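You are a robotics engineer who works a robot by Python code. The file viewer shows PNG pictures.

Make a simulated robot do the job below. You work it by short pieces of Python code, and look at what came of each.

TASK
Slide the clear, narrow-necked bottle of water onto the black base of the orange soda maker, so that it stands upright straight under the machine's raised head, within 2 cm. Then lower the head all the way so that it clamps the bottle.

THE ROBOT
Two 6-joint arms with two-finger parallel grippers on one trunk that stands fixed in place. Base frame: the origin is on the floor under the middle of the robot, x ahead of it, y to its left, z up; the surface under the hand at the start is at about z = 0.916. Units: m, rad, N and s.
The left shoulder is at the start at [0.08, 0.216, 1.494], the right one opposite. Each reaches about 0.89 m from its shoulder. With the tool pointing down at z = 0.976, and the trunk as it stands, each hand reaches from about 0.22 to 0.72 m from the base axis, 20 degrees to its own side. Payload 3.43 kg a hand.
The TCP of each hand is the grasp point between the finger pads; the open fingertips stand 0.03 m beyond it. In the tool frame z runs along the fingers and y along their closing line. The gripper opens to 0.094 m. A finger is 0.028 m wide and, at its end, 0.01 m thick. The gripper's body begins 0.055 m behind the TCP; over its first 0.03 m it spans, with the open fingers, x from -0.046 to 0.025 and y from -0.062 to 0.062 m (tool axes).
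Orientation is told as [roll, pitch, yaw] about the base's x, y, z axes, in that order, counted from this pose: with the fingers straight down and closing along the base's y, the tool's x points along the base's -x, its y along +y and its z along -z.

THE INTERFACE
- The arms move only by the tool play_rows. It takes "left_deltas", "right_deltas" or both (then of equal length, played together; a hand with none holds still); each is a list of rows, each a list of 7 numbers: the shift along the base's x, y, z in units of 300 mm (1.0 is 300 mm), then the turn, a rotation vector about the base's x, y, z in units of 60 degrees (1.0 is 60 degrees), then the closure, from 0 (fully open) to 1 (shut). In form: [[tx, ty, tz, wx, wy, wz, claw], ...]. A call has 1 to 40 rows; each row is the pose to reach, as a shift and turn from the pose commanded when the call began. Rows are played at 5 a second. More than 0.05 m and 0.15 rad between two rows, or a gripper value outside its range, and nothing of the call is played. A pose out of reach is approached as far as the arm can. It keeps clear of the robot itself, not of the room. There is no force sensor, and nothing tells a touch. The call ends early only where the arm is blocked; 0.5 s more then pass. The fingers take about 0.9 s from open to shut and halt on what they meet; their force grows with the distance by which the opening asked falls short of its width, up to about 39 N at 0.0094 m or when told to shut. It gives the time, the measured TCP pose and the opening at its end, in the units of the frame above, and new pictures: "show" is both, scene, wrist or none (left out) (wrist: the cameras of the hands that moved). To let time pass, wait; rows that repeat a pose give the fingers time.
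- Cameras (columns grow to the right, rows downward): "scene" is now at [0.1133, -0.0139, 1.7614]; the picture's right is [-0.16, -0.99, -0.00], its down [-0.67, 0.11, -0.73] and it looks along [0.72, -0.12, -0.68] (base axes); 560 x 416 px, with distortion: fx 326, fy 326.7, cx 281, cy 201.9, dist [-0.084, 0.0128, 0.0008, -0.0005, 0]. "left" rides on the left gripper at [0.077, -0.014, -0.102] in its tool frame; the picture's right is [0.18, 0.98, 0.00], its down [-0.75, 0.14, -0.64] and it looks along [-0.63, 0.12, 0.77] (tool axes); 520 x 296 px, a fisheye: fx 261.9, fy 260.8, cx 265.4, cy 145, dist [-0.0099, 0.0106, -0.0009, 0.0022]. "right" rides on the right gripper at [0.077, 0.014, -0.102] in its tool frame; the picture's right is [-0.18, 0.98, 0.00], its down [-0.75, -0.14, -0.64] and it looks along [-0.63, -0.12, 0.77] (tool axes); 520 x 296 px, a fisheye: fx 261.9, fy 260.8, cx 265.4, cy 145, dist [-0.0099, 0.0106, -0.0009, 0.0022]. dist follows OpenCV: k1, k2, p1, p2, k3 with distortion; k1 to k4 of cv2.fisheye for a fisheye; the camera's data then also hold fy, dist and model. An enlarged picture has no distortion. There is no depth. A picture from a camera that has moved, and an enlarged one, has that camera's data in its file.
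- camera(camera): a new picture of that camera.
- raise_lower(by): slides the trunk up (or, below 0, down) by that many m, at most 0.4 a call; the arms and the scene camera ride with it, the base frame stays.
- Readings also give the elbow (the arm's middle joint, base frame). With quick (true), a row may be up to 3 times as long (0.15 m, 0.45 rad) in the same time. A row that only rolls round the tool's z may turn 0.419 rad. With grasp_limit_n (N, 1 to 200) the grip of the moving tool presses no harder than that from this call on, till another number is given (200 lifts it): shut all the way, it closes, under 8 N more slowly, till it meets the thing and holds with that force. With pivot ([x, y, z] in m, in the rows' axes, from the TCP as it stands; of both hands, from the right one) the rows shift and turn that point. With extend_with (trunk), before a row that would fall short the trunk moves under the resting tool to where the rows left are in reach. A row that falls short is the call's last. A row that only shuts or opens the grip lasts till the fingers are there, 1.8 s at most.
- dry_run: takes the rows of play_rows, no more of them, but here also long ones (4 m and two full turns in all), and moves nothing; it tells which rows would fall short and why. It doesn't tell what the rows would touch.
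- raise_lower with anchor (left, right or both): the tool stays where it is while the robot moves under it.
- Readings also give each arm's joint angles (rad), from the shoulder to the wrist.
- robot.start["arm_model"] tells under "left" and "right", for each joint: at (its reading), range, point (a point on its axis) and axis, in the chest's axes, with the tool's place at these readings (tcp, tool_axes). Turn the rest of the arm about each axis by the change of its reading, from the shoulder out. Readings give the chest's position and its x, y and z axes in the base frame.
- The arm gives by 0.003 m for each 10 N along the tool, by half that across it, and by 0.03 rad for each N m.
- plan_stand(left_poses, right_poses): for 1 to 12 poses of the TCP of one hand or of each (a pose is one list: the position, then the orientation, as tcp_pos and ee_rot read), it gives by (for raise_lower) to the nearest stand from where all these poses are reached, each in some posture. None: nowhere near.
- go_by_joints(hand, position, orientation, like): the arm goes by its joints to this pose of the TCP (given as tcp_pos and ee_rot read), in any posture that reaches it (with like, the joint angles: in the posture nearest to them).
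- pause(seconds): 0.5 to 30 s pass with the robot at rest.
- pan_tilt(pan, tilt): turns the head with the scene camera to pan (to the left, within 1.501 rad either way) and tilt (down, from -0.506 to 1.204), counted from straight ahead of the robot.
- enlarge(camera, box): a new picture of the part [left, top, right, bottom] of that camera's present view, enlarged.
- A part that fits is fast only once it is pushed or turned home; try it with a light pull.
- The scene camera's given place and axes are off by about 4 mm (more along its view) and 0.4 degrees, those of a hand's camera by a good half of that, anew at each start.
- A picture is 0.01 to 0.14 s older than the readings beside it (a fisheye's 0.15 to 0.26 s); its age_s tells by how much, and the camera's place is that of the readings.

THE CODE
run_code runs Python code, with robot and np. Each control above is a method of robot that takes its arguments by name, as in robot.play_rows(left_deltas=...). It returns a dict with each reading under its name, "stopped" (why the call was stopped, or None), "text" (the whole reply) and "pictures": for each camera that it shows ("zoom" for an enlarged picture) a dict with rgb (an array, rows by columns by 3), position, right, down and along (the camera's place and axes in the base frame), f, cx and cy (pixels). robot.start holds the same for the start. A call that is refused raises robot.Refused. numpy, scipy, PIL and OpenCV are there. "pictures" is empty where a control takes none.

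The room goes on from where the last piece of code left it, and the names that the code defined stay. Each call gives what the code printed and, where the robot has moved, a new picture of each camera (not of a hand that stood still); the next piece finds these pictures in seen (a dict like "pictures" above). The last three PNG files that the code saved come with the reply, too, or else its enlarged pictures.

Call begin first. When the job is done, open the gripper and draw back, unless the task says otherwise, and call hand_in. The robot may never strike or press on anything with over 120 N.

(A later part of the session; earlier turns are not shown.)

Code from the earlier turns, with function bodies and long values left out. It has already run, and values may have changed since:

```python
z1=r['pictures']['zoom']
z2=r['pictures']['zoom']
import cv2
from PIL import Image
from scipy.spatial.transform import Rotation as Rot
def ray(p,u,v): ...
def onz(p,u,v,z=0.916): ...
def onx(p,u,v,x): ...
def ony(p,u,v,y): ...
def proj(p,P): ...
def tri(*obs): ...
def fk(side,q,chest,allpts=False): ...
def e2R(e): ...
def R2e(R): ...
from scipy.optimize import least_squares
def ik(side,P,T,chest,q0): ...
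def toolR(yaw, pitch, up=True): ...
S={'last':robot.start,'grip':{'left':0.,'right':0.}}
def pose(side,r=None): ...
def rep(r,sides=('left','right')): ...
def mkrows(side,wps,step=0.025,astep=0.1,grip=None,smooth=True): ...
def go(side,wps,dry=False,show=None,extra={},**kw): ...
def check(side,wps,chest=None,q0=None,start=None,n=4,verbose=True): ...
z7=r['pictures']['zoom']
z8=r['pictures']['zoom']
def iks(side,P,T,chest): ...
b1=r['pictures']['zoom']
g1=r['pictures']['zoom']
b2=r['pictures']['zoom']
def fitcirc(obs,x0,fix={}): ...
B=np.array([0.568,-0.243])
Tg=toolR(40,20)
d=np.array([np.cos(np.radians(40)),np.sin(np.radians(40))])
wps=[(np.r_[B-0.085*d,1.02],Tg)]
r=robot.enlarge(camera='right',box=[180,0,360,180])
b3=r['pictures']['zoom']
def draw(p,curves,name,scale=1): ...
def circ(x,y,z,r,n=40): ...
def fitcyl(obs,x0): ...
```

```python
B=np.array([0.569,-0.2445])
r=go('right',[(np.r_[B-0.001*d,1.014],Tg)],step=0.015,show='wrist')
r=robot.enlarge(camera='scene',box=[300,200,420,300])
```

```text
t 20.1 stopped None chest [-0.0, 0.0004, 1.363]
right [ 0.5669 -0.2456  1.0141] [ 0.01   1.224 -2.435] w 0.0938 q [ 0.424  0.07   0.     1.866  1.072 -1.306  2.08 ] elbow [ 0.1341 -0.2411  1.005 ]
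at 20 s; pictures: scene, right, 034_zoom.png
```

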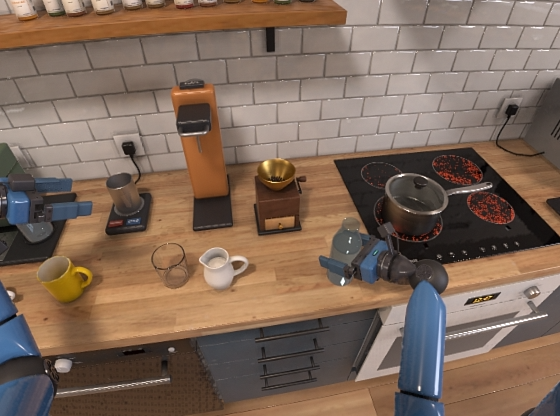

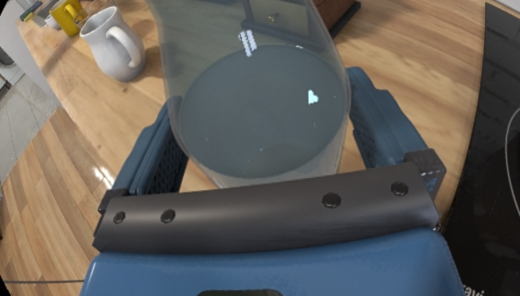

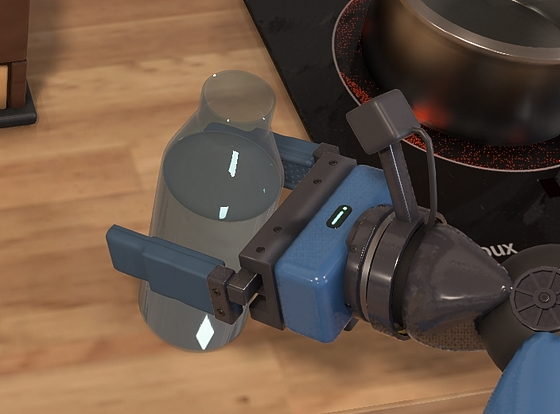

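```python
p=seen['right']
wpts=[(180,115),(349,95),(240,179),(275,45),(205,165),(320,148),(210,68),(330,60)]
c,res=fitcirc([(p,wpts)],[0.57,-0.245,1.04,0.034],{2:1.04});print(c,res)
P,T=pose('right');print('offset along/lateral',(c[:2]-P[:2])@d,(c[:2]-P[:2])@np.array([-d[1],d[0]]))
lat=(c[:2]-P[:2])@np.array([-d[1],d[0]])
if abs(lat)<0.004:
    sh=lat*np.array([-d[1],d[0]])/0.3
    rows=[[sh[0],sh[1],0,0,0,0,g] for g in (0,0.1,0.15,0.2,0.25,0.3,0.4,1,1)]
    r=robot.play_rows(right_deltas=rows,grasp_limit_n=30,show='wrist');S['grip']['right']=1.;rep(r,('right',))
```

```text
[ 0.5688 -0.2467  1.04    0.0353] [ 0.0007  0.0006  0.0006 -0.0008  0.0002 -0.0019 -0.0008  0.0013]
offset along/lateral 0.00074444147602908 -0.0020633208694686243
t 22.6 stopped None chest [0.0002, 0.0004, 1.363]
right [ 0.5703 -0.2477  1.0148] [ 0.003  1.224 -2.441] w 0.0739 q [ 0.426  0.077  0.     1.859  1.073 -1.307  2.08 ] elbow [ 0.1396 -0.244   1.0045]
at 23 s; pictures: scene, right
```

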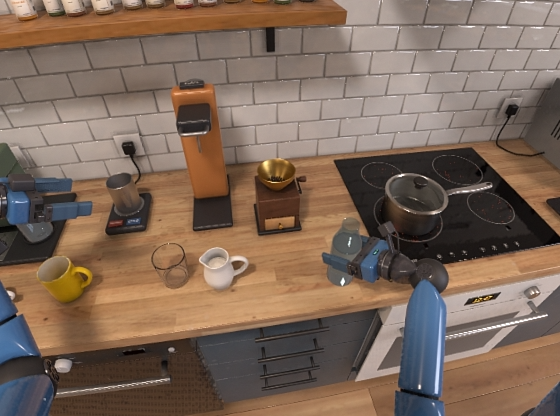

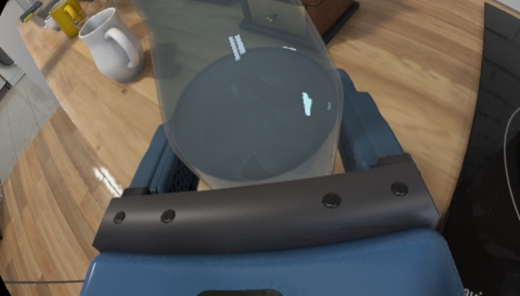

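```python
Pg,Tg0=pose('right');print(Pg)
r=go('right',[(Pg+[0,0,0.07],Tg)],step=0.012,show='wrist')
wl=[([0.65,0.31,1.15],toolR(-52,40,False))]
check('left',wl,n=2)
r=go('left',wl,show='both')
wr=[([0.655,-0.12,1.085],toolR(40,20)),([0.715,0.0,1.085],toolR(35,20)),([0.73,0.02,1.04],toolR(33,20)),([0.835,0.075,1.04],toolR(28,20))]
check('right',wr,n=2)
```

```text
[ 0.5703 -0.2477  1.0148]
t 25.5 stopped None chest [0.0012, -0.0008, 1.3647]
right [ 0.5705 -0.2464  1.085 ] [ 0.013  1.217 -2.432] w 0.0739 q [ 0.426  0.145  0.     2.011  1.026 -1.421  2.272] elbow [ 0.1619 -0.2503  1.013 ]
[0.646 0.321 1.18 ] [ 0.48  0.69  0.    1.62  0.99 -1.85 -0.86] err 0.000 elb [0.31 0.33 1.11] wr [0.54 0.45 1.3 ]
[0.65 0.31 1.15] [ 0.43  0.67  0.    1.6   0.89 -1.86 -0.88] err 0.000 elb [0.31 0.32 1.1 ] wr [0.55 0.43 1.28]
t 26.7 stopped None chest [0.0012, -0.0009, 1.3648]
left [0.6503 0.307  1.1504] [ 0.001 -0.869 -0.904] w 0.0938 q [ 0.428  0.672  0.     1.609  0.887 -1.859 -0.878] elbow [0.312  0.3218 1.102 ]
[ 0.613 -0.183  1.085] [ 0.23  0.2   0.    1.94  0.9  -1.28  2.35] err 0.000 elb [ 0.18 -0.24  1.02] wr [ 0.47 -0.31  1.16]
[ 0.655 -0.12   1.085] [ 0.06  0.28  0.    1.82  0.79 -1.14  2.43] err 0.000 elb [ 0.22 -0.23  1.03] wr [ 0.51 -0.24  1.16]
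[ 0.685 -0.06   1.085] [-0.09  0.34  0.    1.73  0.64 -1.01  2.55] err 0.000 elb [ 0.24 -0.2   1.04] wr [ 0.53 -0.18  1.16]
[0.715 0.    1.085] [-0.22  0.43  0.    1.58  0.48 -0.88  2.68] err 0.000 elb [ 0.26 -0.18  1.05] wr [ 0.56 -0.11  1.16]
[0.722 0.01  1.062] [-0.24  0.44  0.    1.5   0.47 -0.8   2.68] err 0.000 elb [ 0.26 -0.17  1.05] wr [ 0.56 -0.1   1.13]
[0.73 0.02 1.04] [-0.26  0.45  0.    1.41  0.46 -0.71  2.67] err 0.000 elb [ 0.26 -0.17  1.05] wr [ 0.57 -0.08  1.11]
[0.782 0.048 1.04 ] [-0.3   0.62  0.    1.12  0.41 -0.57  2.71] err 0.000 elb [ 0.31 -0.14  1.09] wr [ 0.62 -0.05  1.11]
[0.835 0.075 1.04 ] [-0.33  0.88  0.    0.65  0.46 -0.34  2.65] err 0.000 elb [ 0.37 -0.12  1.16] wr [ 0.66 -0.02  1.11]
at 27 s; pictures: scene, right, left
```

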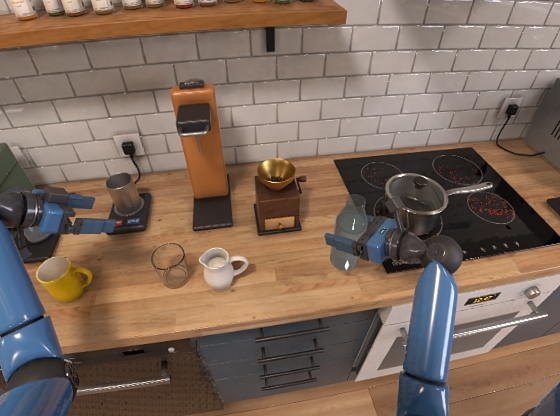

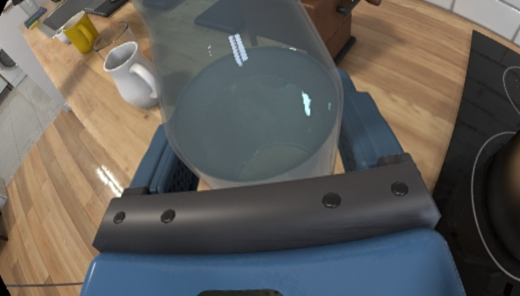

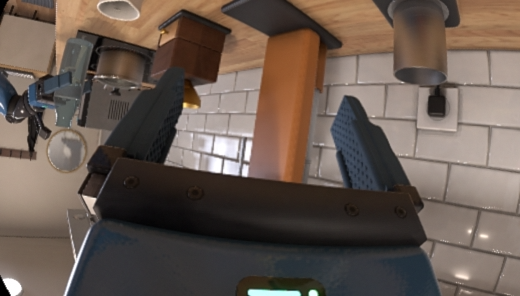

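```python
from scipy.interpolate import CubicSpline
def spline_wps(side,pts,yaws,pitch,n):
    P0,_=pose(side);pts=np.vstack([P0,pts]);s=np.r_[0,np.cumsum(np.linalg.norm(np.diff(pts,axis=0),axis=1))];s/=s[-1]
    cs=CubicSpline(s,pts,bc_type='natural');u=np.linspace(0,1,n+1)[1:];u=u*u*(3-2*u)
    return [(cs(a),toolR(np.interp(a,s,yaws),pitch)) for a in u]
wr=spline_wps('right',[[0.615,-0.13,1.12],[0.68,0.0,1.122],[0.73,0.045,1.105],[0.755,0.056,1.075]],[40,40,38,35,33],20,36)
for P,T in wr[::4]: print(P)
r=go('right',wr,dry=True,smooth=False)
if 'every row' in r['text']:
    r=go('right',wr,smooth=False,show='both')
    r=robot.enlarge(camera='left',box=[150,0,340,185]);z9=r['pictures']['zoom']
    r=robot.enlarge(camera='scene',box=[130,90,330,300]);z10=r['pictures']['zoom']
```

```text
[ 0.5709 -0.2457  1.0852]
[ 0.5776 -0.2285  1.0915]
[ 0.5913 -0.1929  1.1039]
[ 0.6098 -0.1439  1.1173]
[ 0.6314 -0.0866  1.1247]
[ 0.6594 -0.0292  1.1243]
[0.6971 0.0186 1.1195]
[0.7317 0.046  1.1035]
[0.7505 0.0544 1.0813]
36 every row is in reach
t 34.4 stopped None chest [0.0014, -0.0004, 1.3647]
right [0.7548 0.0555 1.0745] [-0.003  1.22  -2.57 ] w 0.0739 q [-0.314  0.562  0.     1.34   0.372 -0.726  2.768] elbow [ 0.2951 -0.1468  1.0754]
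at 34 s; pictures: scene, right, 043_zoom.png, 044_zoom.png
```

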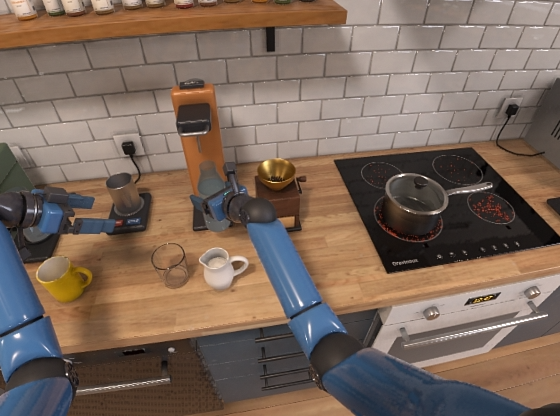

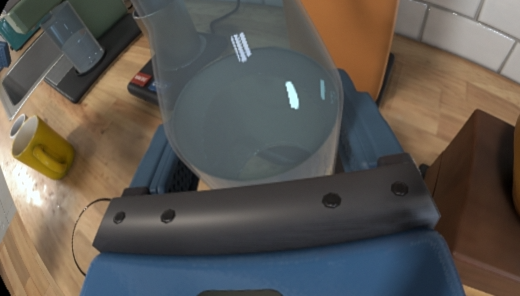

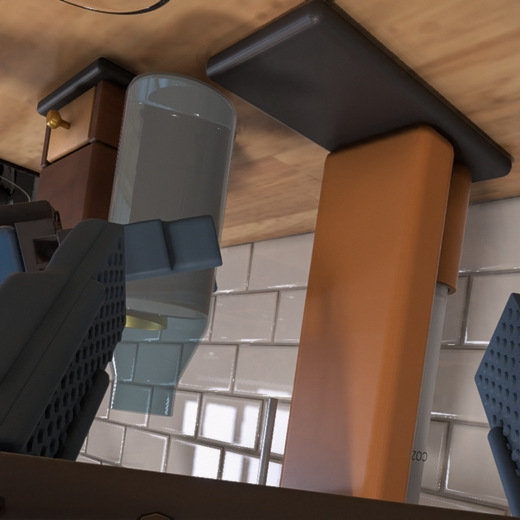

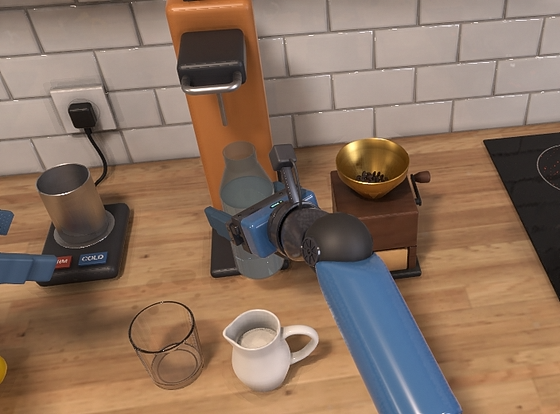

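```python
print('mouth',tri((z9,142,412),(z10,238,151)))
print('nozzle',tri((z9,271,399),(z10,225,124)),tri((z9,271,399),(z7,215,428),(z8,238,196)))
print('mouth y=.0555',ony(z9,142,412,0.0555),'nozzle y=.075',ony(z9,271,399,0.075))
print('foot',fitcirc([(z9,[(127,95),(150,75),(180,76),(215,90),(236,112)])],[0.755,0.055,0.97,0.037],{0:0.755,1:0.0555,3:0.037}))
print('base', tri((z9,316,12),(z7,254,44)), tri((z9,208,70),(z7,149,108)),tri((z9,331,152),(z7,268,198)))
for z in (0.925,0.93,0.935): print(z,onz(z9,331,152,z),onz(z9,428,124,z),onz(z9,213,80,z),onz(z9,316,16,z))
P,T=pose('right')
draw(z9,[(circ(P[0],P[1],P[2]-0.1,0.0375),(255,0,0)),(circ(P[0],P[1],P[2]+0.096,0.02),(255,255,0)),(circ(0.834,0.075,0.93,0.0375),(0,255,0)),(circ(0.834,0.075,1.149,0.004),(0,255,0))],'a.png',2)
```

```text
mouth (array([0.7503, 0.0565, 1.1702]), [0.004, 0.004])
nozzle (array([0.8383, 0.0755, 1.1511]), [0.0058, 0.0058]) (array([0.8323, 0.076 , 1.1474]), [0.0011, 0.0015, 0.0014])
mouth y=.0555 [0.748  0.0555 1.167 ] nozzle y=.075 [0.8342 0.075  1.1465]
foot (array([0.755 , 0.0555, 0.9731, 0.037 ]), array([ 0.0051,  0.0045,  0.0035, -0.0014, -0.0086]))
base (array([0.7796, 0.128 , 0.9216]), [0.002, 0.002]) (array([0.7652, 0.0412, 0.9354]), [0.0022, 0.0022]) (array([0.8861, 0.0388, 0.9403]), [0.0036, 0.0036])
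0.925 [0.9105 0.0172 0.925 ] [0.9124 0.1177 0.925 ] [0.786  0.0184 0.925 ] [0.7799 0.1313 0.925 ]
0.93 [0.9029 0.0255 0.93  ] [0.9048 0.1238 0.93  ] [0.7811 0.0267 0.93  ] [0.7752 0.1371 0.93  ]
0.935 [0.8954 0.0338 0.935 ] [0.8972 0.1299 0.935 ] [0.7763 0.0349 0.935 ] [0.7705 0.1429 0.935 ]
at 34 s; pictures: a.png
```

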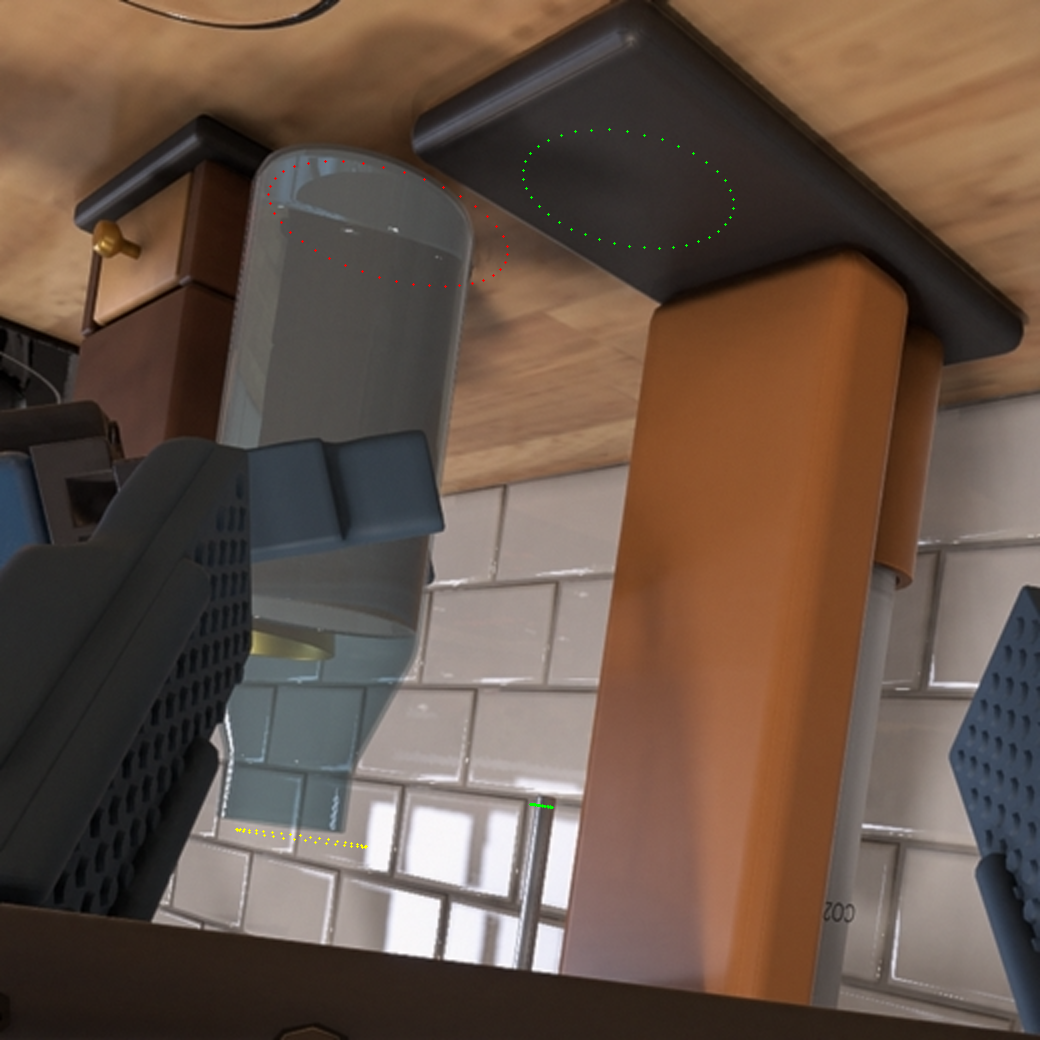

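```python
r=go('right',[([0.782,0.064,1.042],toolR(31,20))],step=0.008,show='wrist')
r=robot.enlarge(camera='left',box=[170,0,340,170]);z11=r['pictures']['zoom']
r=robot.enlarge(camera='scene',box=[160,110,290,290]);z12=r['pictures']['zoom']
```

```text
t 36.7 stopped None chest [0.0015, -0.0004, 1.3648]
right [0.7805 0.0647 1.0416] [ 0.008  1.227 -2.591] w 0.0739 q [-0.326  0.634  0.     1.107  0.394 -0.557  2.724] elbow [ 0.3099 -0.1367  1.0932]
at 37 s; pictures: scene, right, 047_zoom.png, 048_zoom.png
```

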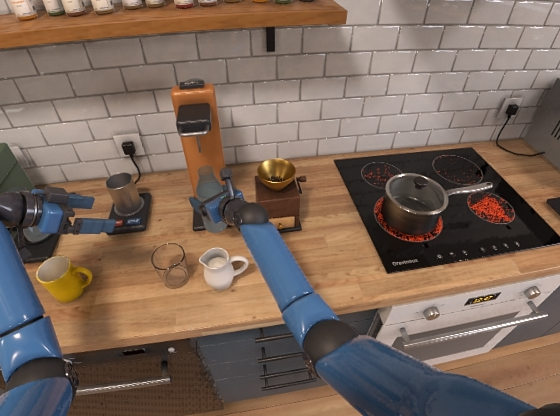

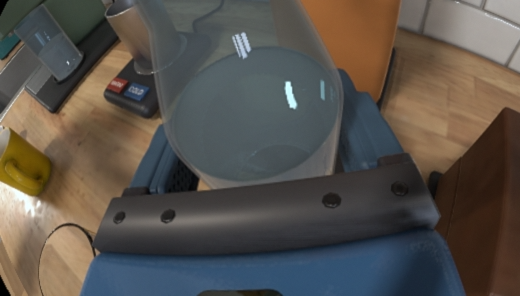

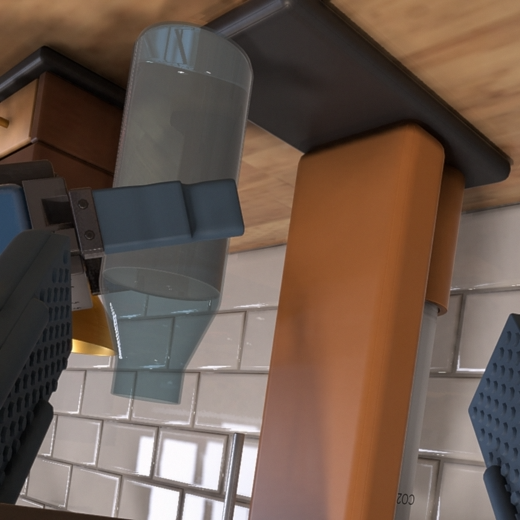

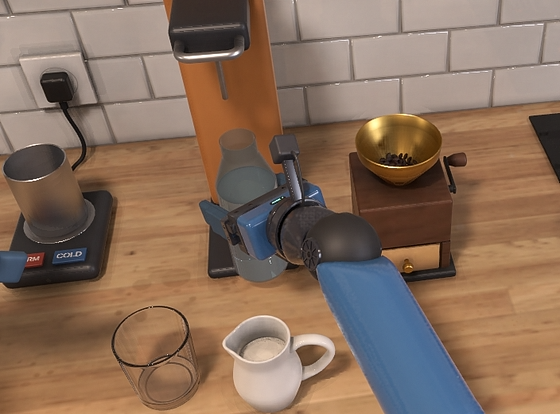

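```python
print(ony(z11,146,400,0.064),ony(z11,237,434,0.075))
wr=[([0.840,0.075,1.039],toolR(27,20))]
check('right',wr,n=2)
r=go('right',wr,step=0.008,show='wrist')
r=robot.enlarge(camera='left',box=[170,0,340,170]);z13=r['pictures']['zoom']
r=robot.enlarge(camera='scene',box=[165,125,265,235]);z14=r['pictures']['zoom']
```

```text
[0.7733 0.064  1.1353] [0.8343 0.075  1.1464]
[0.81 0.07 1.04] [-0.33  0.75  0.    0.9   0.39 -0.45  2.73] err 0.000 elb [ 0.34 -0.13  1.12] wr [ 0.64 -0.02  1.11]
[0.84  0.075 1.039] [-0.33  0.9   0.    0.59  0.45 -0.3   2.67] err 0.000 elb [ 0.37 -0.12  1.17] wr [ 0.67 -0.01  1.11]
t 39.4 stopped None chest [0.0016, -0.0003, 1.3648]
right [0.8404 0.074  1.0396] [-0.017  1.22  -2.682] w 0.0739 q [-0.33   0.901  0.     0.602  0.459 -0.316  2.658] elbow [ 0.3698 -0.113   1.1694]
at 39 s; pictures: scene, right, 051_zoom.png, 052_zoom.png
```

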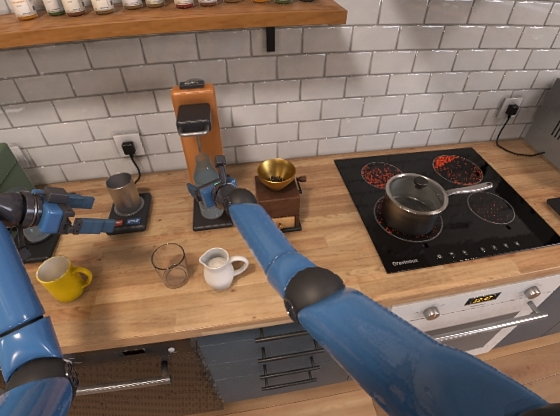

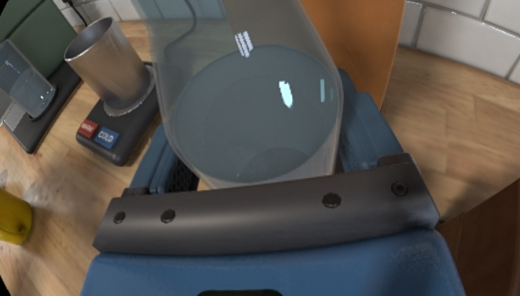

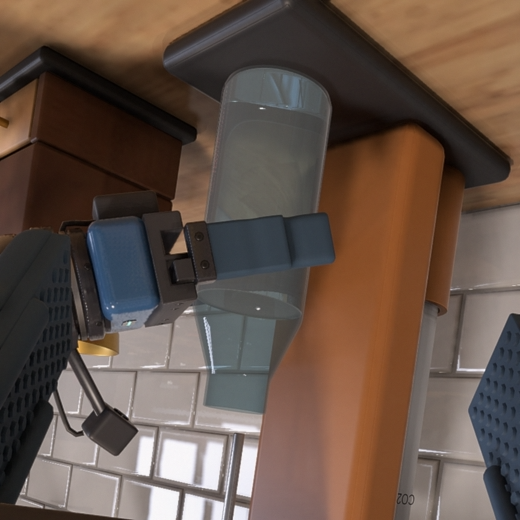

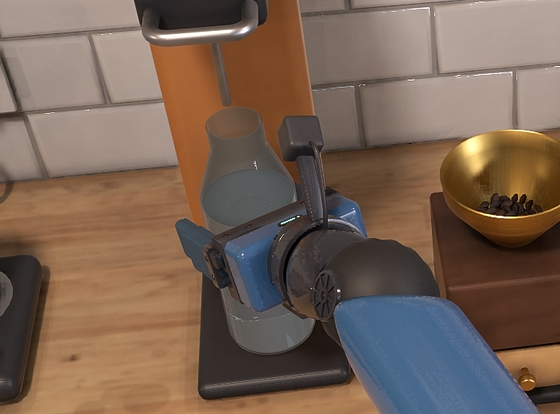

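```python
m=tri((z13,234,410),(z14,234,123));n=tri((z13,237,434),(z14,226,104));print(m,n,n[0]-m[0])
print(ony(z13,234,410,0.075),ony(z13,237,434,0.075))
print(onx(z14,234,123,0.838),onx(z14,226,104,0.838))
r=robot.enlarge(camera='left',box=[220,110,280,170]);z15=r['pictures']['zoom']
r=robot.enlarge(camera='scene',box=[180,135,230,175]);z16=r['pictures']['zoom']
```

```text
(array([0.8353, 0.073 , 1.136 ]), [0.0054, 0.0054]) (array([0.8379, 0.076 , 1.1505]), [0.0054, 0.0054]) [0.0026 0.003  0.0145]
[0.8294 0.075  1.132 ] [0.8345 0.075  1.1462]
[0.838  0.0749 1.1402] [0.838  0.0777 1.1564]
at 39 s; pictures: 054_zoom.png, 055_zoom.png
```

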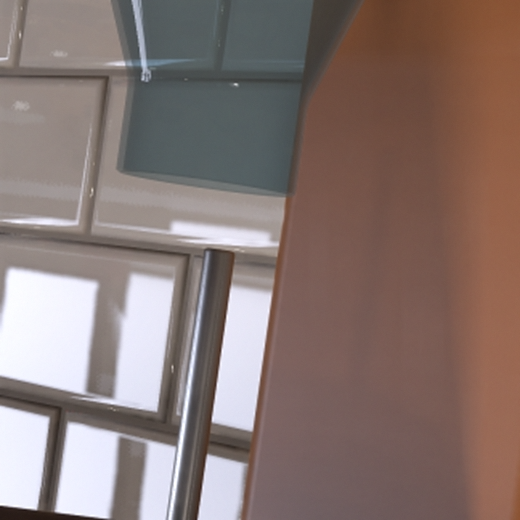

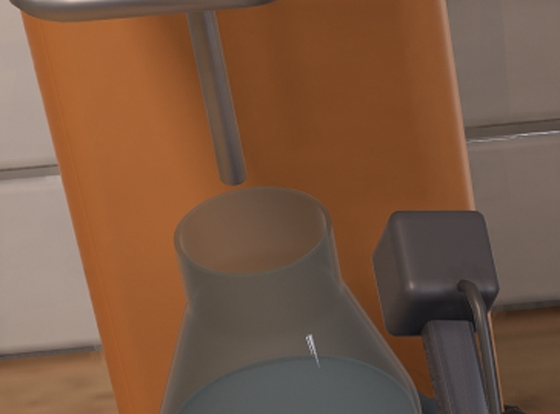

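```python
m=tri((z15,206,183),(z16,253,231));n=tri((z15,219,251),(z16,233,178));print(m,n,n[0]-m[0])
def shift(side,dv,n=3,hold=1,**kw):
    g=S['grip'][side]
    rows=[[float(x) for x in np.array(dv)*(min(i+1,n)/n)/0.3]+[0,0,0,g] for i in range(n+hold)]
    r=robot.play_rows(**{side+'_deltas':rows},**kw);rep(r,(side,));return r
ims=[]
for dv in ([0.002,0.0028,-0.003],[0,0,-0.003],[0,0,-0.003]):
    r=shift('right',dv)
    z=robot.enlarge(camera='left',box=[220,110,280,170])['pictures']['zoom'];ims.append(z['rgb'][100:300,90:330])
    zz=robot.enlarge(camera='left',box=[230,5,290,65])['pictures']['zoom'];ims[-1]=np.vstack([ims[-1],cv2.resize(zz['rgb'][50:350,60:480],(240,171))])
Image.fromarray(np.hstack(ims)).resize((1440,742),Image.LANCZOS).save('a.png')
```

```text
(array([0.8355, 0.0731, 1.1357]), [0.0055, 0.0055]) (array([0.8395, 0.0758, 1.1499]), [0.0053, 0.0053]) [0.0039 0.0027 0.0142]
t 40.5 stopped None chest [0.0016, -0.0003, 1.3647]
right [0.8434 0.0763 1.0362] [-0.016  1.219 -2.684] w 0.0739 q [-0.333  0.927  0.     0.541  0.499 -0.283  2.615] elbow [ 0.3715 -0.1138  1.1773]
t 41.3 stopped None chest [0.0016, -0.0004, 1.3648]
right [0.8432 0.0784 1.032 ] [-0.016  1.222 -2.682] w 0.0739 q [-0.335  0.935  0.     0.515  0.529 -0.265  2.585] elbow [ 0.3779 -0.1127  1.1802]
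t 42.3 stopped None chest [-0.0012, -0.0001, 1.3632]
right [0.8428 0.0783 1.0318] [-0.004  1.224 -2.673] w 0.0739 q [-0.333  0.944  0.     0.492  0.557 -0.251  2.553] elbow [ 0.3807 -0.1091  1.1836]
at 42 s; pictures: scene, right, a.png
```

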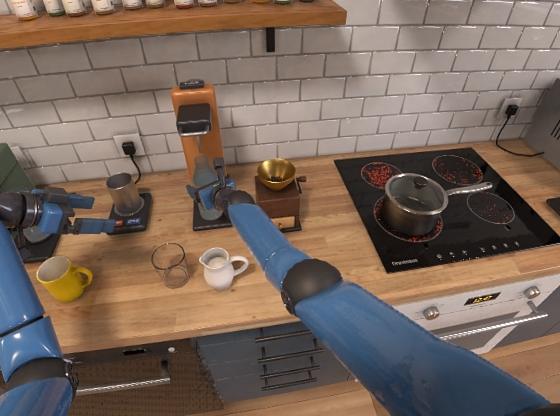

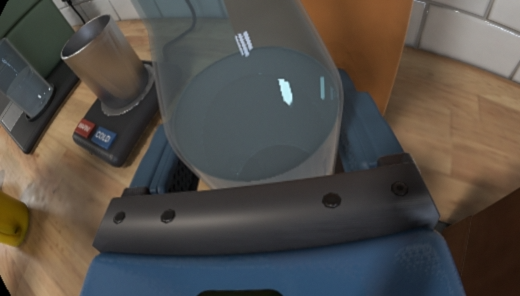

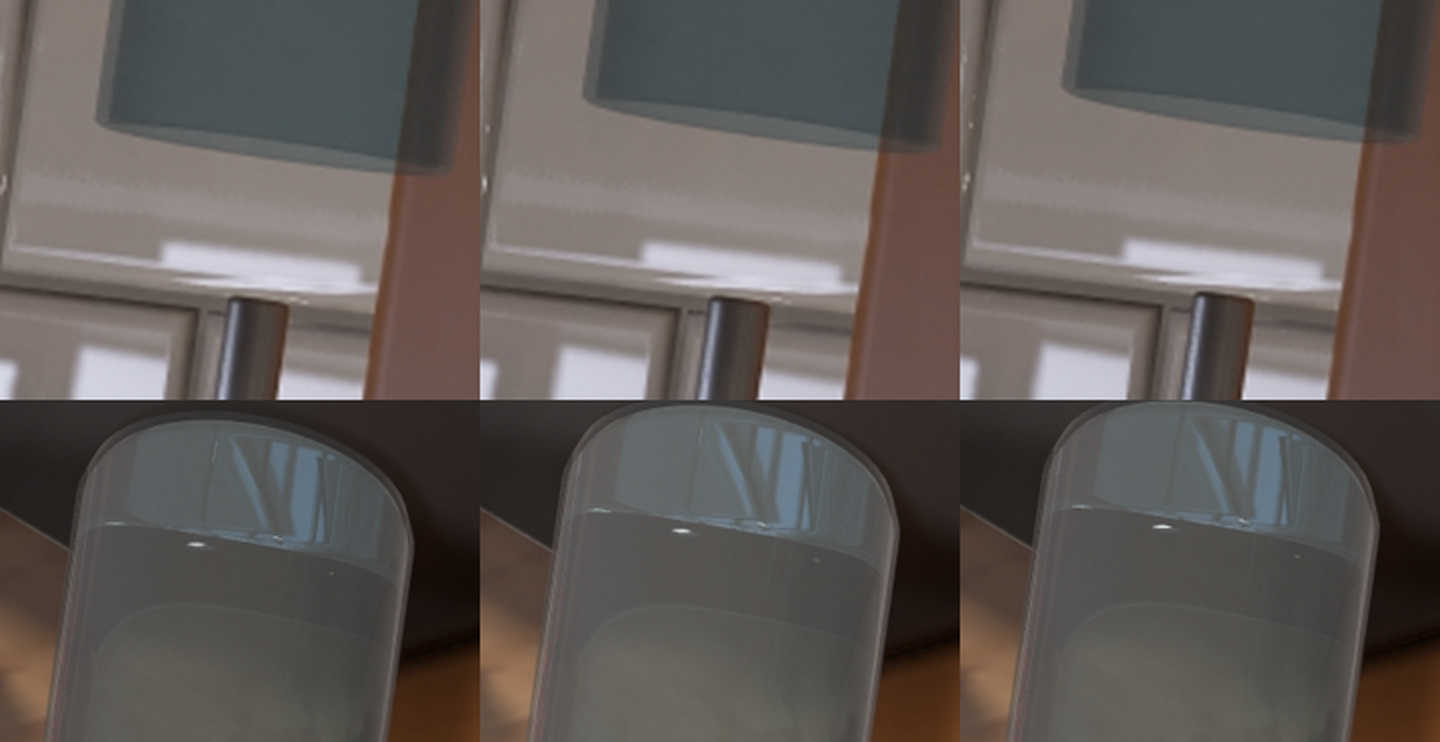

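```python
rows=[[0,0,0.001/0.3,0,0,0,g] for g in (0.3,0.24,0.2,0.16,0.1,0.03,0.03)]
r=robot.play_rows(right_deltas=rows,show='wrist');S['grip']['right']=0.03;rep(r,('right',))
r=robot.enlarge(camera='left',box=[170,0,340,170]);z13=r['pictures']['zoom']
r=robot.enlarge(camera='scene',box=[165,125,265,235]);z14=r['pictures']['zoom']
```

```text
t 44.6 stopped None chest [0.0007, 0.0002, 1.3638]
right [0.8414 0.0781 1.0309] [-0.008  1.215 -2.676] w 0.091 q [-0.333  0.949  0.     0.48   0.553 -0.251  2.557] elbow [ 0.3798 -0.1119  1.1838]
at 45 s; pictures: scene, right, 067_zoom.png, 068_zoom.png
```

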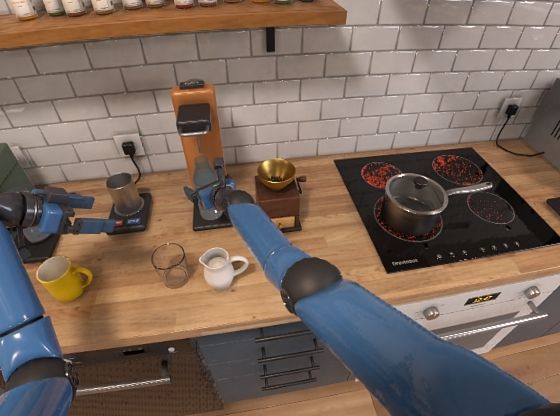

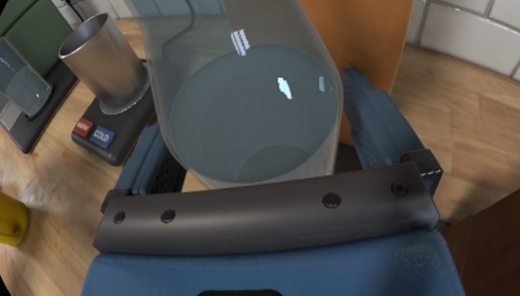

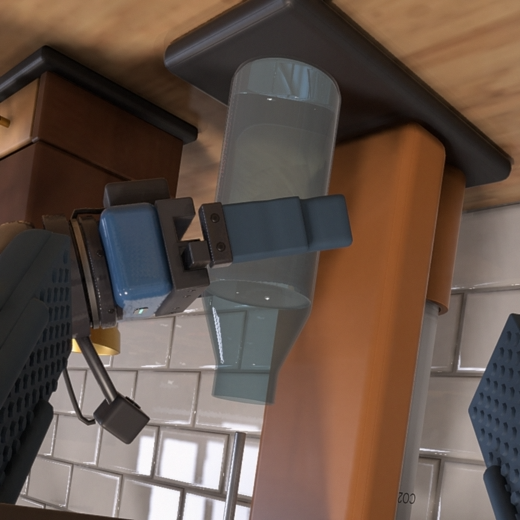

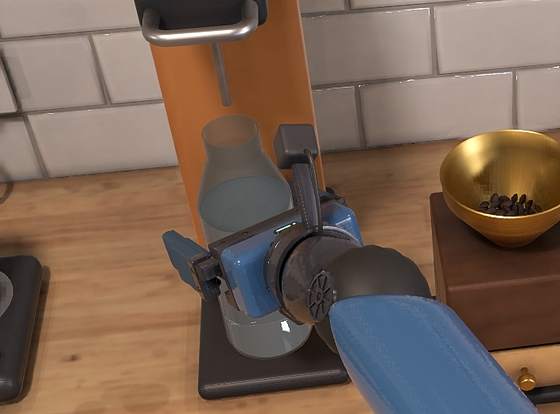

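```python
P,T=pose('right');Tt=toolR(27,20)
wr=[(P-0.095*Tt[:,2],Tt),([0.68,-0.04,1.13],toolR(35,20))]
check('right',wr,n=2)
r=go('right',wr,step=0.015,show='wrist')
r=robot.enlarge(camera='left',box=[170,0,340,170]);z13=r['pictures']['zoom']
r=robot.enlarge(camera='scene',box=[140,95,280,235]);z14=r['pictures']['zoom']
```

```text
[0.802 0.058 1.047] [-0.33  0.7   0.    1.02  0.28 -0.51  2.84] err 0.000 elb [ 0.33 -0.13  1.11] wr [ 0.63 -0.03  1.12]
[0.762 0.038 1.063] [-0.31  0.55  0.    1.32  0.24 -0.67  2.9 ] err 0.000 elb [ 0.29 -0.15  1.08] wr [ 0.59 -0.05  1.13]
[ 0.721 -0.001  1.097] [-0.24  0.45  0.    1.6   0.37 -0.88  2.79] err 0.000 elb [ 0.27 -0.17  1.05] wr [ 0.56 -0.1   1.17]
[ 0.68 -0.04  1.13] [-0.15  0.38  0.    1.82  0.5  -1.08  2.72] err 0.000 elb [ 0.25 -0.19  1.04] wr [ 0.52 -0.15  1.2 ]
t 49.7 stopped None chest [0.0005, 0.0001, 1.3638]
right [ 0.6786 -0.0395  1.1302] [-0.006  1.226 -2.538] w 0.091 q [-0.145  0.38   0.     1.824  0.501 -1.073  2.719] elbow [ 0.2466 -0.1906  1.0418]
at 50 s; pictures: scene, right, 071_zoom.png, 072_zoom.png
```

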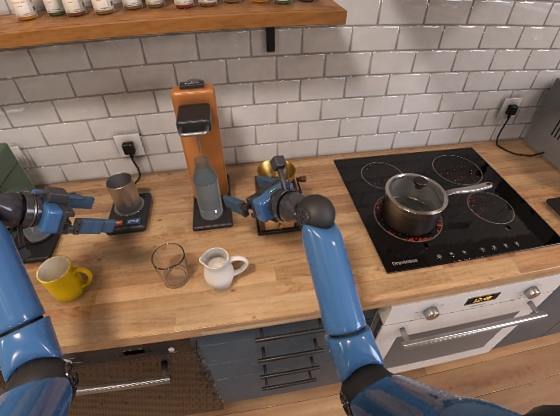

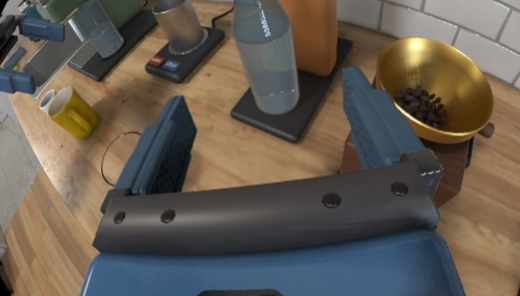

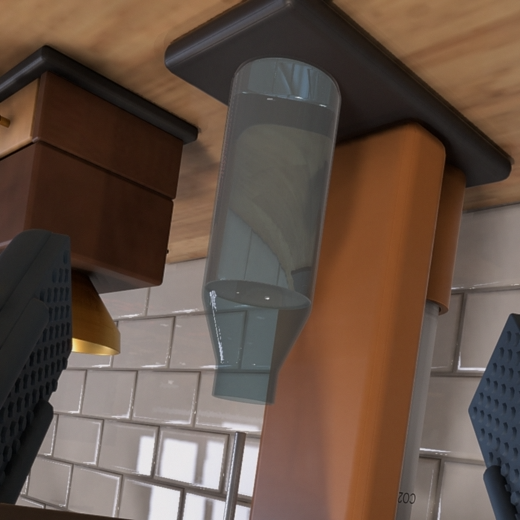

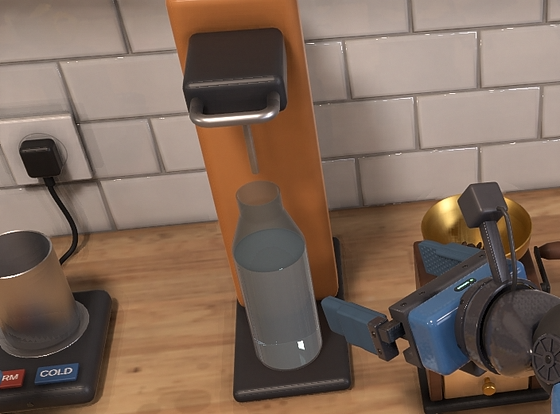

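```python
wl=[([0.66,0.31,1.18],toolR(-56,25,False))]
check('left',wl,n=2)
r=go('left',wl,show='wrist')
r=robot.enlarge(camera='left',box=[190,30,330,170]);z17=r['pictures']['zoom']
def toolV(yaw,pitch,s): return toolR(yaw,pitch)@Rot.from_euler('z',s*90,degrees=True).as_matrix()
for s in (1,-1):
    print(s,toolV(10,0,s))
    check('right',[([0.66,0.0,1.21],toolV(25,8,s)),([0.69,0.063,1.24],toolV(10,0,s)),([0.765,0.076,1.24],None),([0.765,0.076,1.14],None)],n=2)
```

```text
[0.655 0.309 1.166] [ 0.46  0.68  0.    1.57  1.02 -1.8  -0.91] err 0.000 elb [0.31 0.33 1.11] wr [0.55 0.45 1.28]
[0.66 0.31 1.18] [ 0.48  0.69  0.    1.52  1.15 -1.74 -0.95] err 0.000 elb [0.31 0.34 1.11] wr [0.56 0.46 1.27]
t 51.2 stopped None chest [0.0006, 0.0001, 1.3638]
left [0.6581 0.311  1.1799] [ 0.002 -1.131 -0.979] w 0.0938 q [ 0.483  0.686  0.     1.525  1.15  -1.744 -0.944] elbow [0.3074 0.338  1.109 ]
1 [[ 0.1736  0.      0.9848]
 [-0.9848 -0.      0.1736]
 [ 0.     -1.      0.    ]]
[ 0.669 -0.02   1.17 ] [-0.11  0.33  0.    1.7   0.96 -0.74  3.  ] err 0.087 elb [ 0.23 -0.2   1.03] wr [ 0.53 -0.17  1.14]
[0.66 0.   1.21] [-0.36  0.28  0.    1.58  1.72 -0.02  3.  ] err 0.151 elb [ 0.21 -0.17  1.03] wr [ 0.5  -0.06  1.08]
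[0.675 0.032 1.225] [-0.47  0.43  0.    1.89  2.86  0.82  1.77] err 0.014 elb [ 0.24 -0.13  1.05] wr [ 0.48 -0.02  1.24]
[0.69  0.063 1.24 ] [-0.54  0.5   0.    1.76  2.61  0.77  1.97] err 0.000 elb [ 0.26 -0.11  1.06] wr [0.49 0.03 1.24]
[0.728 0.07  1.24 ] [-0.51  0.59  0.    1.61  2.61  0.7   2.  ] err 0.000 elb [ 0.28 -0.1   1.08] wr [0.53 0.03 1.24]
[0.765 0.076 1.24 ] [-0.49  0.68  0.    1.44  2.59  0.63  2.04] err 0.000 elb [ 0.31 -0.1   1.11] wr [0.56 0.04 1.24]
[0.765 0.076 1.19 ] [-0.49  0.63  0.    1.37  2.48  0.52  2.16] err 0.000 elb [ 0.29 -0.1   1.09] wr [0.56 0.04 1.19]
[0.765 0.076 1.14 ] [-0.49  0.59  0.    1.28  2.3   0.43  2.36] err 0.000 elb [ 0.29 -0.11  1.08] wr [0.56 0.04 1.14]
-1 [[-0.1736  0.      0.9848]
 [ 0.9848 -0.      0.1736]
 [ 0.      1.      0.    ]]
[ 0.669 -0.02   1.17 ] [-0.25  0.37  0.    1.93  0.26 -1.03  2.14] err 0.000 elb [ 0.24 -0.17  1.04] wr [ 0.49 -0.11  1.23]
[0.66 0.   1.21] [-0.32  0.37  0.    1.99  0.15 -0.93  1.47] err 0.000 elb [ 0.24 -0.16  1.04] wr [ 0.48 -0.09  1.24]
[0.675 0.032 1.225] [-0.43  0.43  0.    1.9  -0.18 -0.83  1.69] err 0.000 elb [ 0.25 -0.14  1.05] wr [ 0.48 -0.03  1.24]
[0.69  0.063 1.24 ] [-0.54  0.5   0.    1.76 -0.53 -0.77  1.97] err 0.000 elb [ 0.26 -0.11  1.06] wr [0.49 0.03 1.24]
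[0.728 0.07  1.24 ] [-0.51  0.59  0.    1.61 -0.54 -0.7   2.  ] err 0.000 elb [ 0.28 -0.1   1.08] wr [0.53 0.03 1.24]
[0.765 0.076 1.24 ] [-0.49  0.68  0.    1.44 -0.55 -0.63  2.04] err 0.000 elb [ 0.31 -0.1   1.11] wr [0.56 0.04 1.24]
[0.765 0.076 1.19 ] [-0.49  0.63  0.    1.37 -0.66 -0.52  2.16] err 0.000 elb [ 0.29 -0.1   1.09] wr [0.56 0.04 1.19]
[0.765 0.076 1.14 ] [-0.49  0.59  0.    1.28 -0.84 -0.43  2.36] err 0.000 elb [ 0.29 -0.11  1.08] wr [0.56 0.04 1.14]
at 51 s; pictures: scene, left, 075_zoom.png
```

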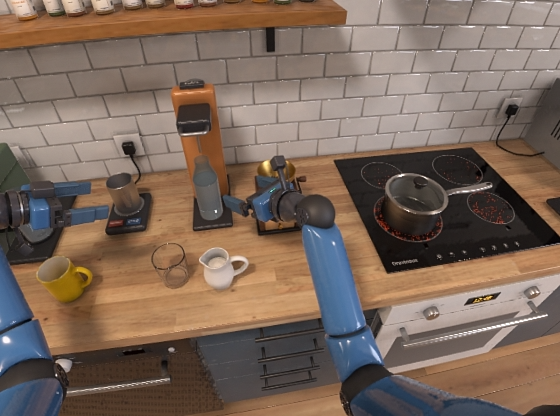

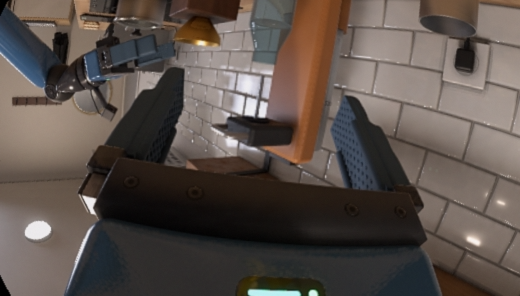

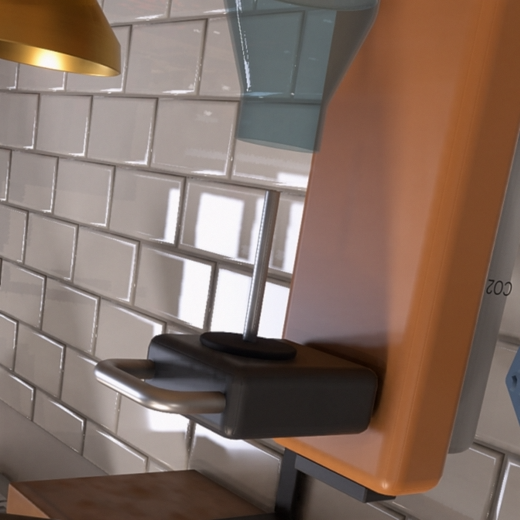

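```python
print('handle',tri((z17,128,386),(z14,234,120)),ony(z17,128,386,0.076))
print('collar',ony(z17,249,341,0.076),'mouth',ony(z17,277,145,0.076),'tip',ony(z17,272,193,0.076))
S['grip']['right']=0.4
wr=[([0.66,0.0,1.21],toolV(25,8,-1)),([0.69,0.063,1.24],toolV(10,0,-1))]
r=go('right',wr,step=0.03,astep=0.13,show='wrist')
r=robot.enlarge(camera='left',box=[150,30,330,170]);z18=r['pictures']['zoom']
r=robot.enlarge(camera='right',box=[170,0,350,170]);z19=r['pictures']['zoom']
```

```text
handle (array([0.7752, 0.0763, 1.2438]), [0.0029, 0.0029]) [0.7735 0.076  1.2413]
collar [0.8363 0.076  1.2189] mouth [0.8344 0.076  1.1285] tip [0.8359 0.076  1.1495]
t 56.1 stopped None chest [0.0005, 0.0, 1.3638]
right [0.6892 0.0621 1.2408] [ 1.572 -0.004 -1.397] w 0.0563 q [-0.534  0.506  0.     1.761 -0.531 -0.768  1.967] elbow [ 0.259  -0.1118  1.0665]
at 56 s; pictures: scene, right, 078_zoom.png, 079_zoom.png
```

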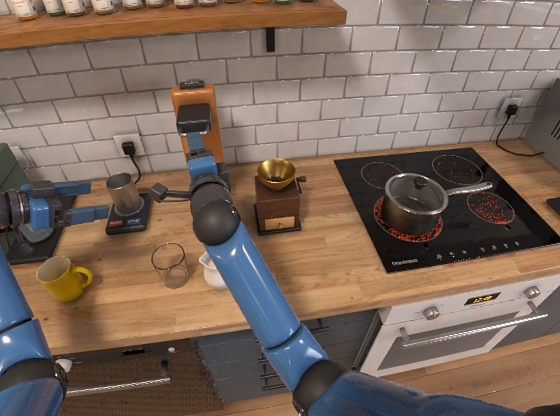

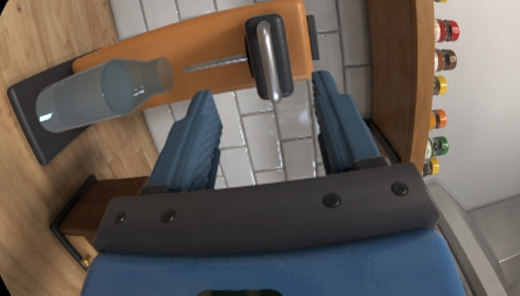

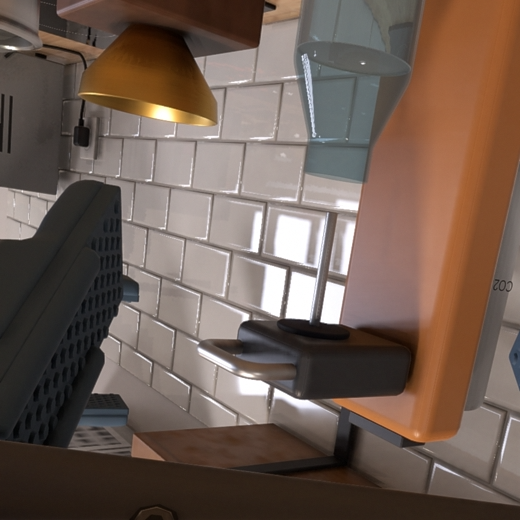

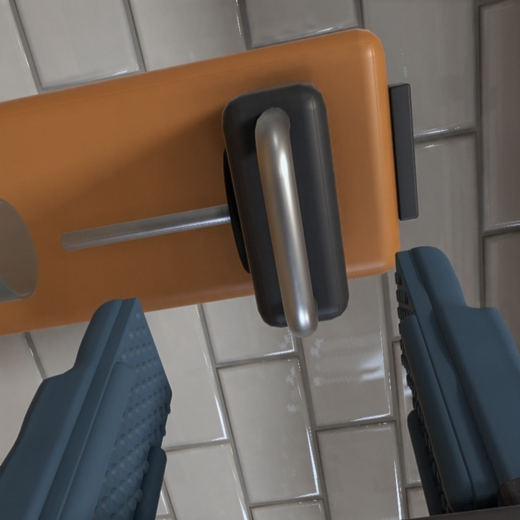

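```python
print('handle',onx(z19,288,240,0.776),tri((z19,288,240),(z18,220,358)))
print('nozzle tip',tri((z19,63,241),(z18,331,214)))
print('left leg root',tri((z19,273,122),(z18,294,374)))
P,T=pose('right')
tips=[P+T@np.array([sx*0.012,sy*0.033,0.03]) for sx in (-1,1) for sy in (-1,1)]
print(np.array(tips),proj(z18,tips),proj(z19,tips))
```

```text
handle [0.776  0.0764 1.2444] (array([0.7714, 0.0765, 1.2421]), [0.0026, 0.0026])
nozzle tip (array([0.8349, 0.0774, 1.1509]), [0.0022, 0.0022])
left leg root (array([0.8031, 0.1066, 1.2428]), [0.0018, 0.0018])
[[0.7209 0.0553 1.2079]
 [0.7208 0.0556 1.2739]
 [0.7167 0.079  1.2078]
 [0.7166 0.0792 1.2738]] [[126.9215 291.2201]
 [116.6487 407.2709]
 [136.8473 298.7423]
 [125.5609 420.9362]] [[156.1479 400.8926]
 [421.1132 359.6043]
 [124.1825 317.563 ]
 [416.2428 267.1133]]
at 56 s; pictures: none, as the robot has not moved
```

```python
Th=toolV(8,0,-1)
r=go('right',[([0.757,0.074,1.2425],Th)],step=0.012,show='wrist')
r=robot.enlarge(camera='left',box=[170,30,330,170]);z18=r['pictures']['zoom']
```

```text
t 58.2 stopped None chest [0.0006, 0.0002, 1.3638]
right [0.7602 0.0742 1.24  ] [ 1.571 -0.004 -1.43 ] w 0.0563 q [-0.499  0.672  0.     1.457 -0.618 -0.654  2.08 ] elbow [ 0.304  -0.0947  1.1055]
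at 58 s; pictures: scene, right, 082_zoom.png
```

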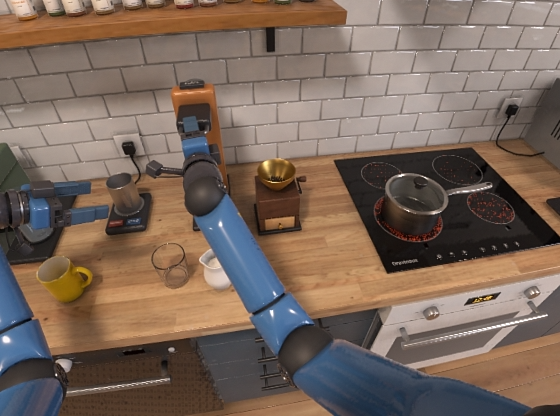

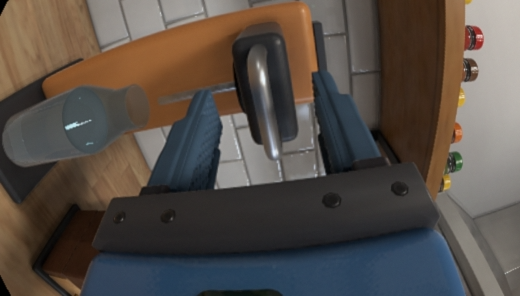

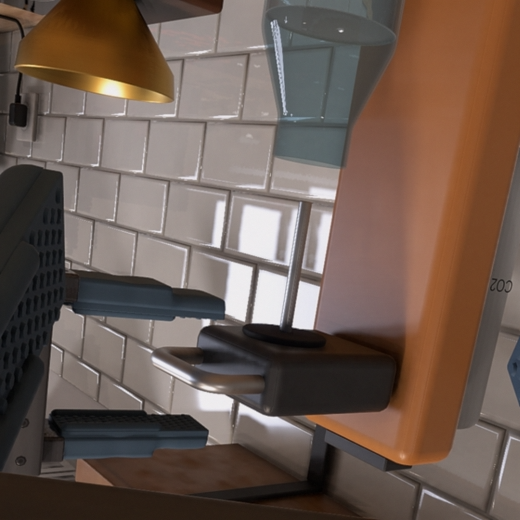

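```python
rows=[[-0.001/0.3,0,0.001/0.3,0,0,0,g] for g in (0.5,0.6,0.7,0.8,1,1,1)]
r=robot.play_rows(right_deltas=rows,grasp_limit_n=25);S['grip']['right']=1.;rep(r,('right',))
r=shift('right',[0,0,-0.008],n=3,show='wrist')
r=robot.enlarge(camera='left',box=[170,30,330,170]);z20=r['pictures']['zoom']
```

```text
t 60.9 stopped None chest [0.001, 0.0001, 1.3637]
right [0.7594 0.0736 1.2424] [ 1.568  0.    -1.432] w 0.0096 q [-0.501  0.672  0.     1.468 -0.611 -0.663  2.077] elbow [ 0.304  -0.092   1.1031]
t 62.1 stopped None chest [0.0006, 0.0, 1.3638]
right [0.7591 0.0738 1.237 ] [ 1.572  0.002 -1.432] w 0.0096 q [-0.501  0.665  0.     1.459 -0.627 -0.648  2.093] elbow [ 0.2995 -0.0961  1.101 ]
at 62 s; pictures: scene, right, 086_zoom.png
```

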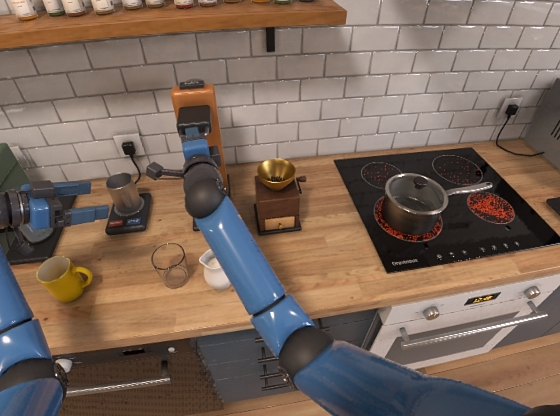

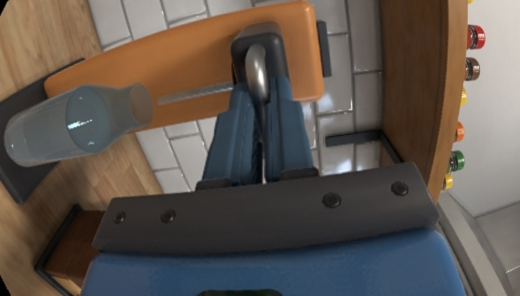

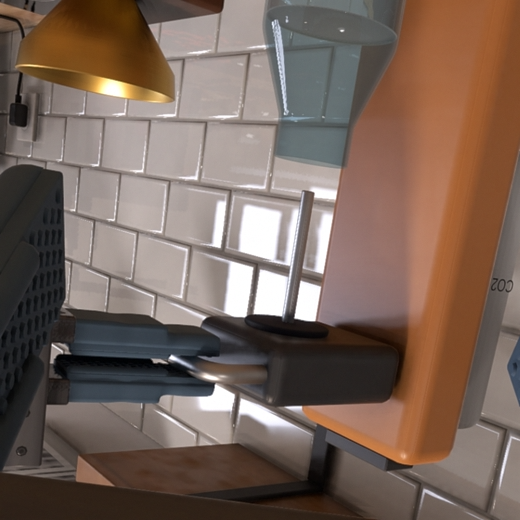

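```python
print(ony(z18,305,202,0.076),ony(z20,308,191,0.076))
r=shift('right',[0,0,-0.028],n=7)
z21=robot.enlarge(camera='left',box=[200,20,330,150])['pictures']['zoom']
if r['stopped'] is None and r['right_tcp_pos'][2]<1.213:
    r=shift('right',[0,0,-0.035],n=8,show='wrist')
    z22=robot.enlarge(camera='left',box=[200,20,330,150])['pictures']['zoom']
```

```text
[0.8358 0.076  1.1481] [0.8365 0.076  1.1421]
t 63.8 stopped None chest [0.0005, 0.0, 1.3638]
right [0.7579 0.0739 1.2097] [ 1.576  0.001 -1.431] w 0.0096 q [-0.501  0.634  0.     1.421 -0.691 -0.59   2.171] elbow [ 0.2937 -0.099   1.0944]
t 65.8 stopped None chest [0.001, 0.0004, 1.3638]
right [0.759  0.0725 1.1755] [ 1.579  0.001 -1.433] w 0.0096 q [-0.501  0.599  0.     1.368 -0.787 -0.525  2.285] elbow [ 0.2843 -0.1033  1.0865]
at 66 s; pictures: scene, right, 089_zoom.png, 091_zoom.png
```

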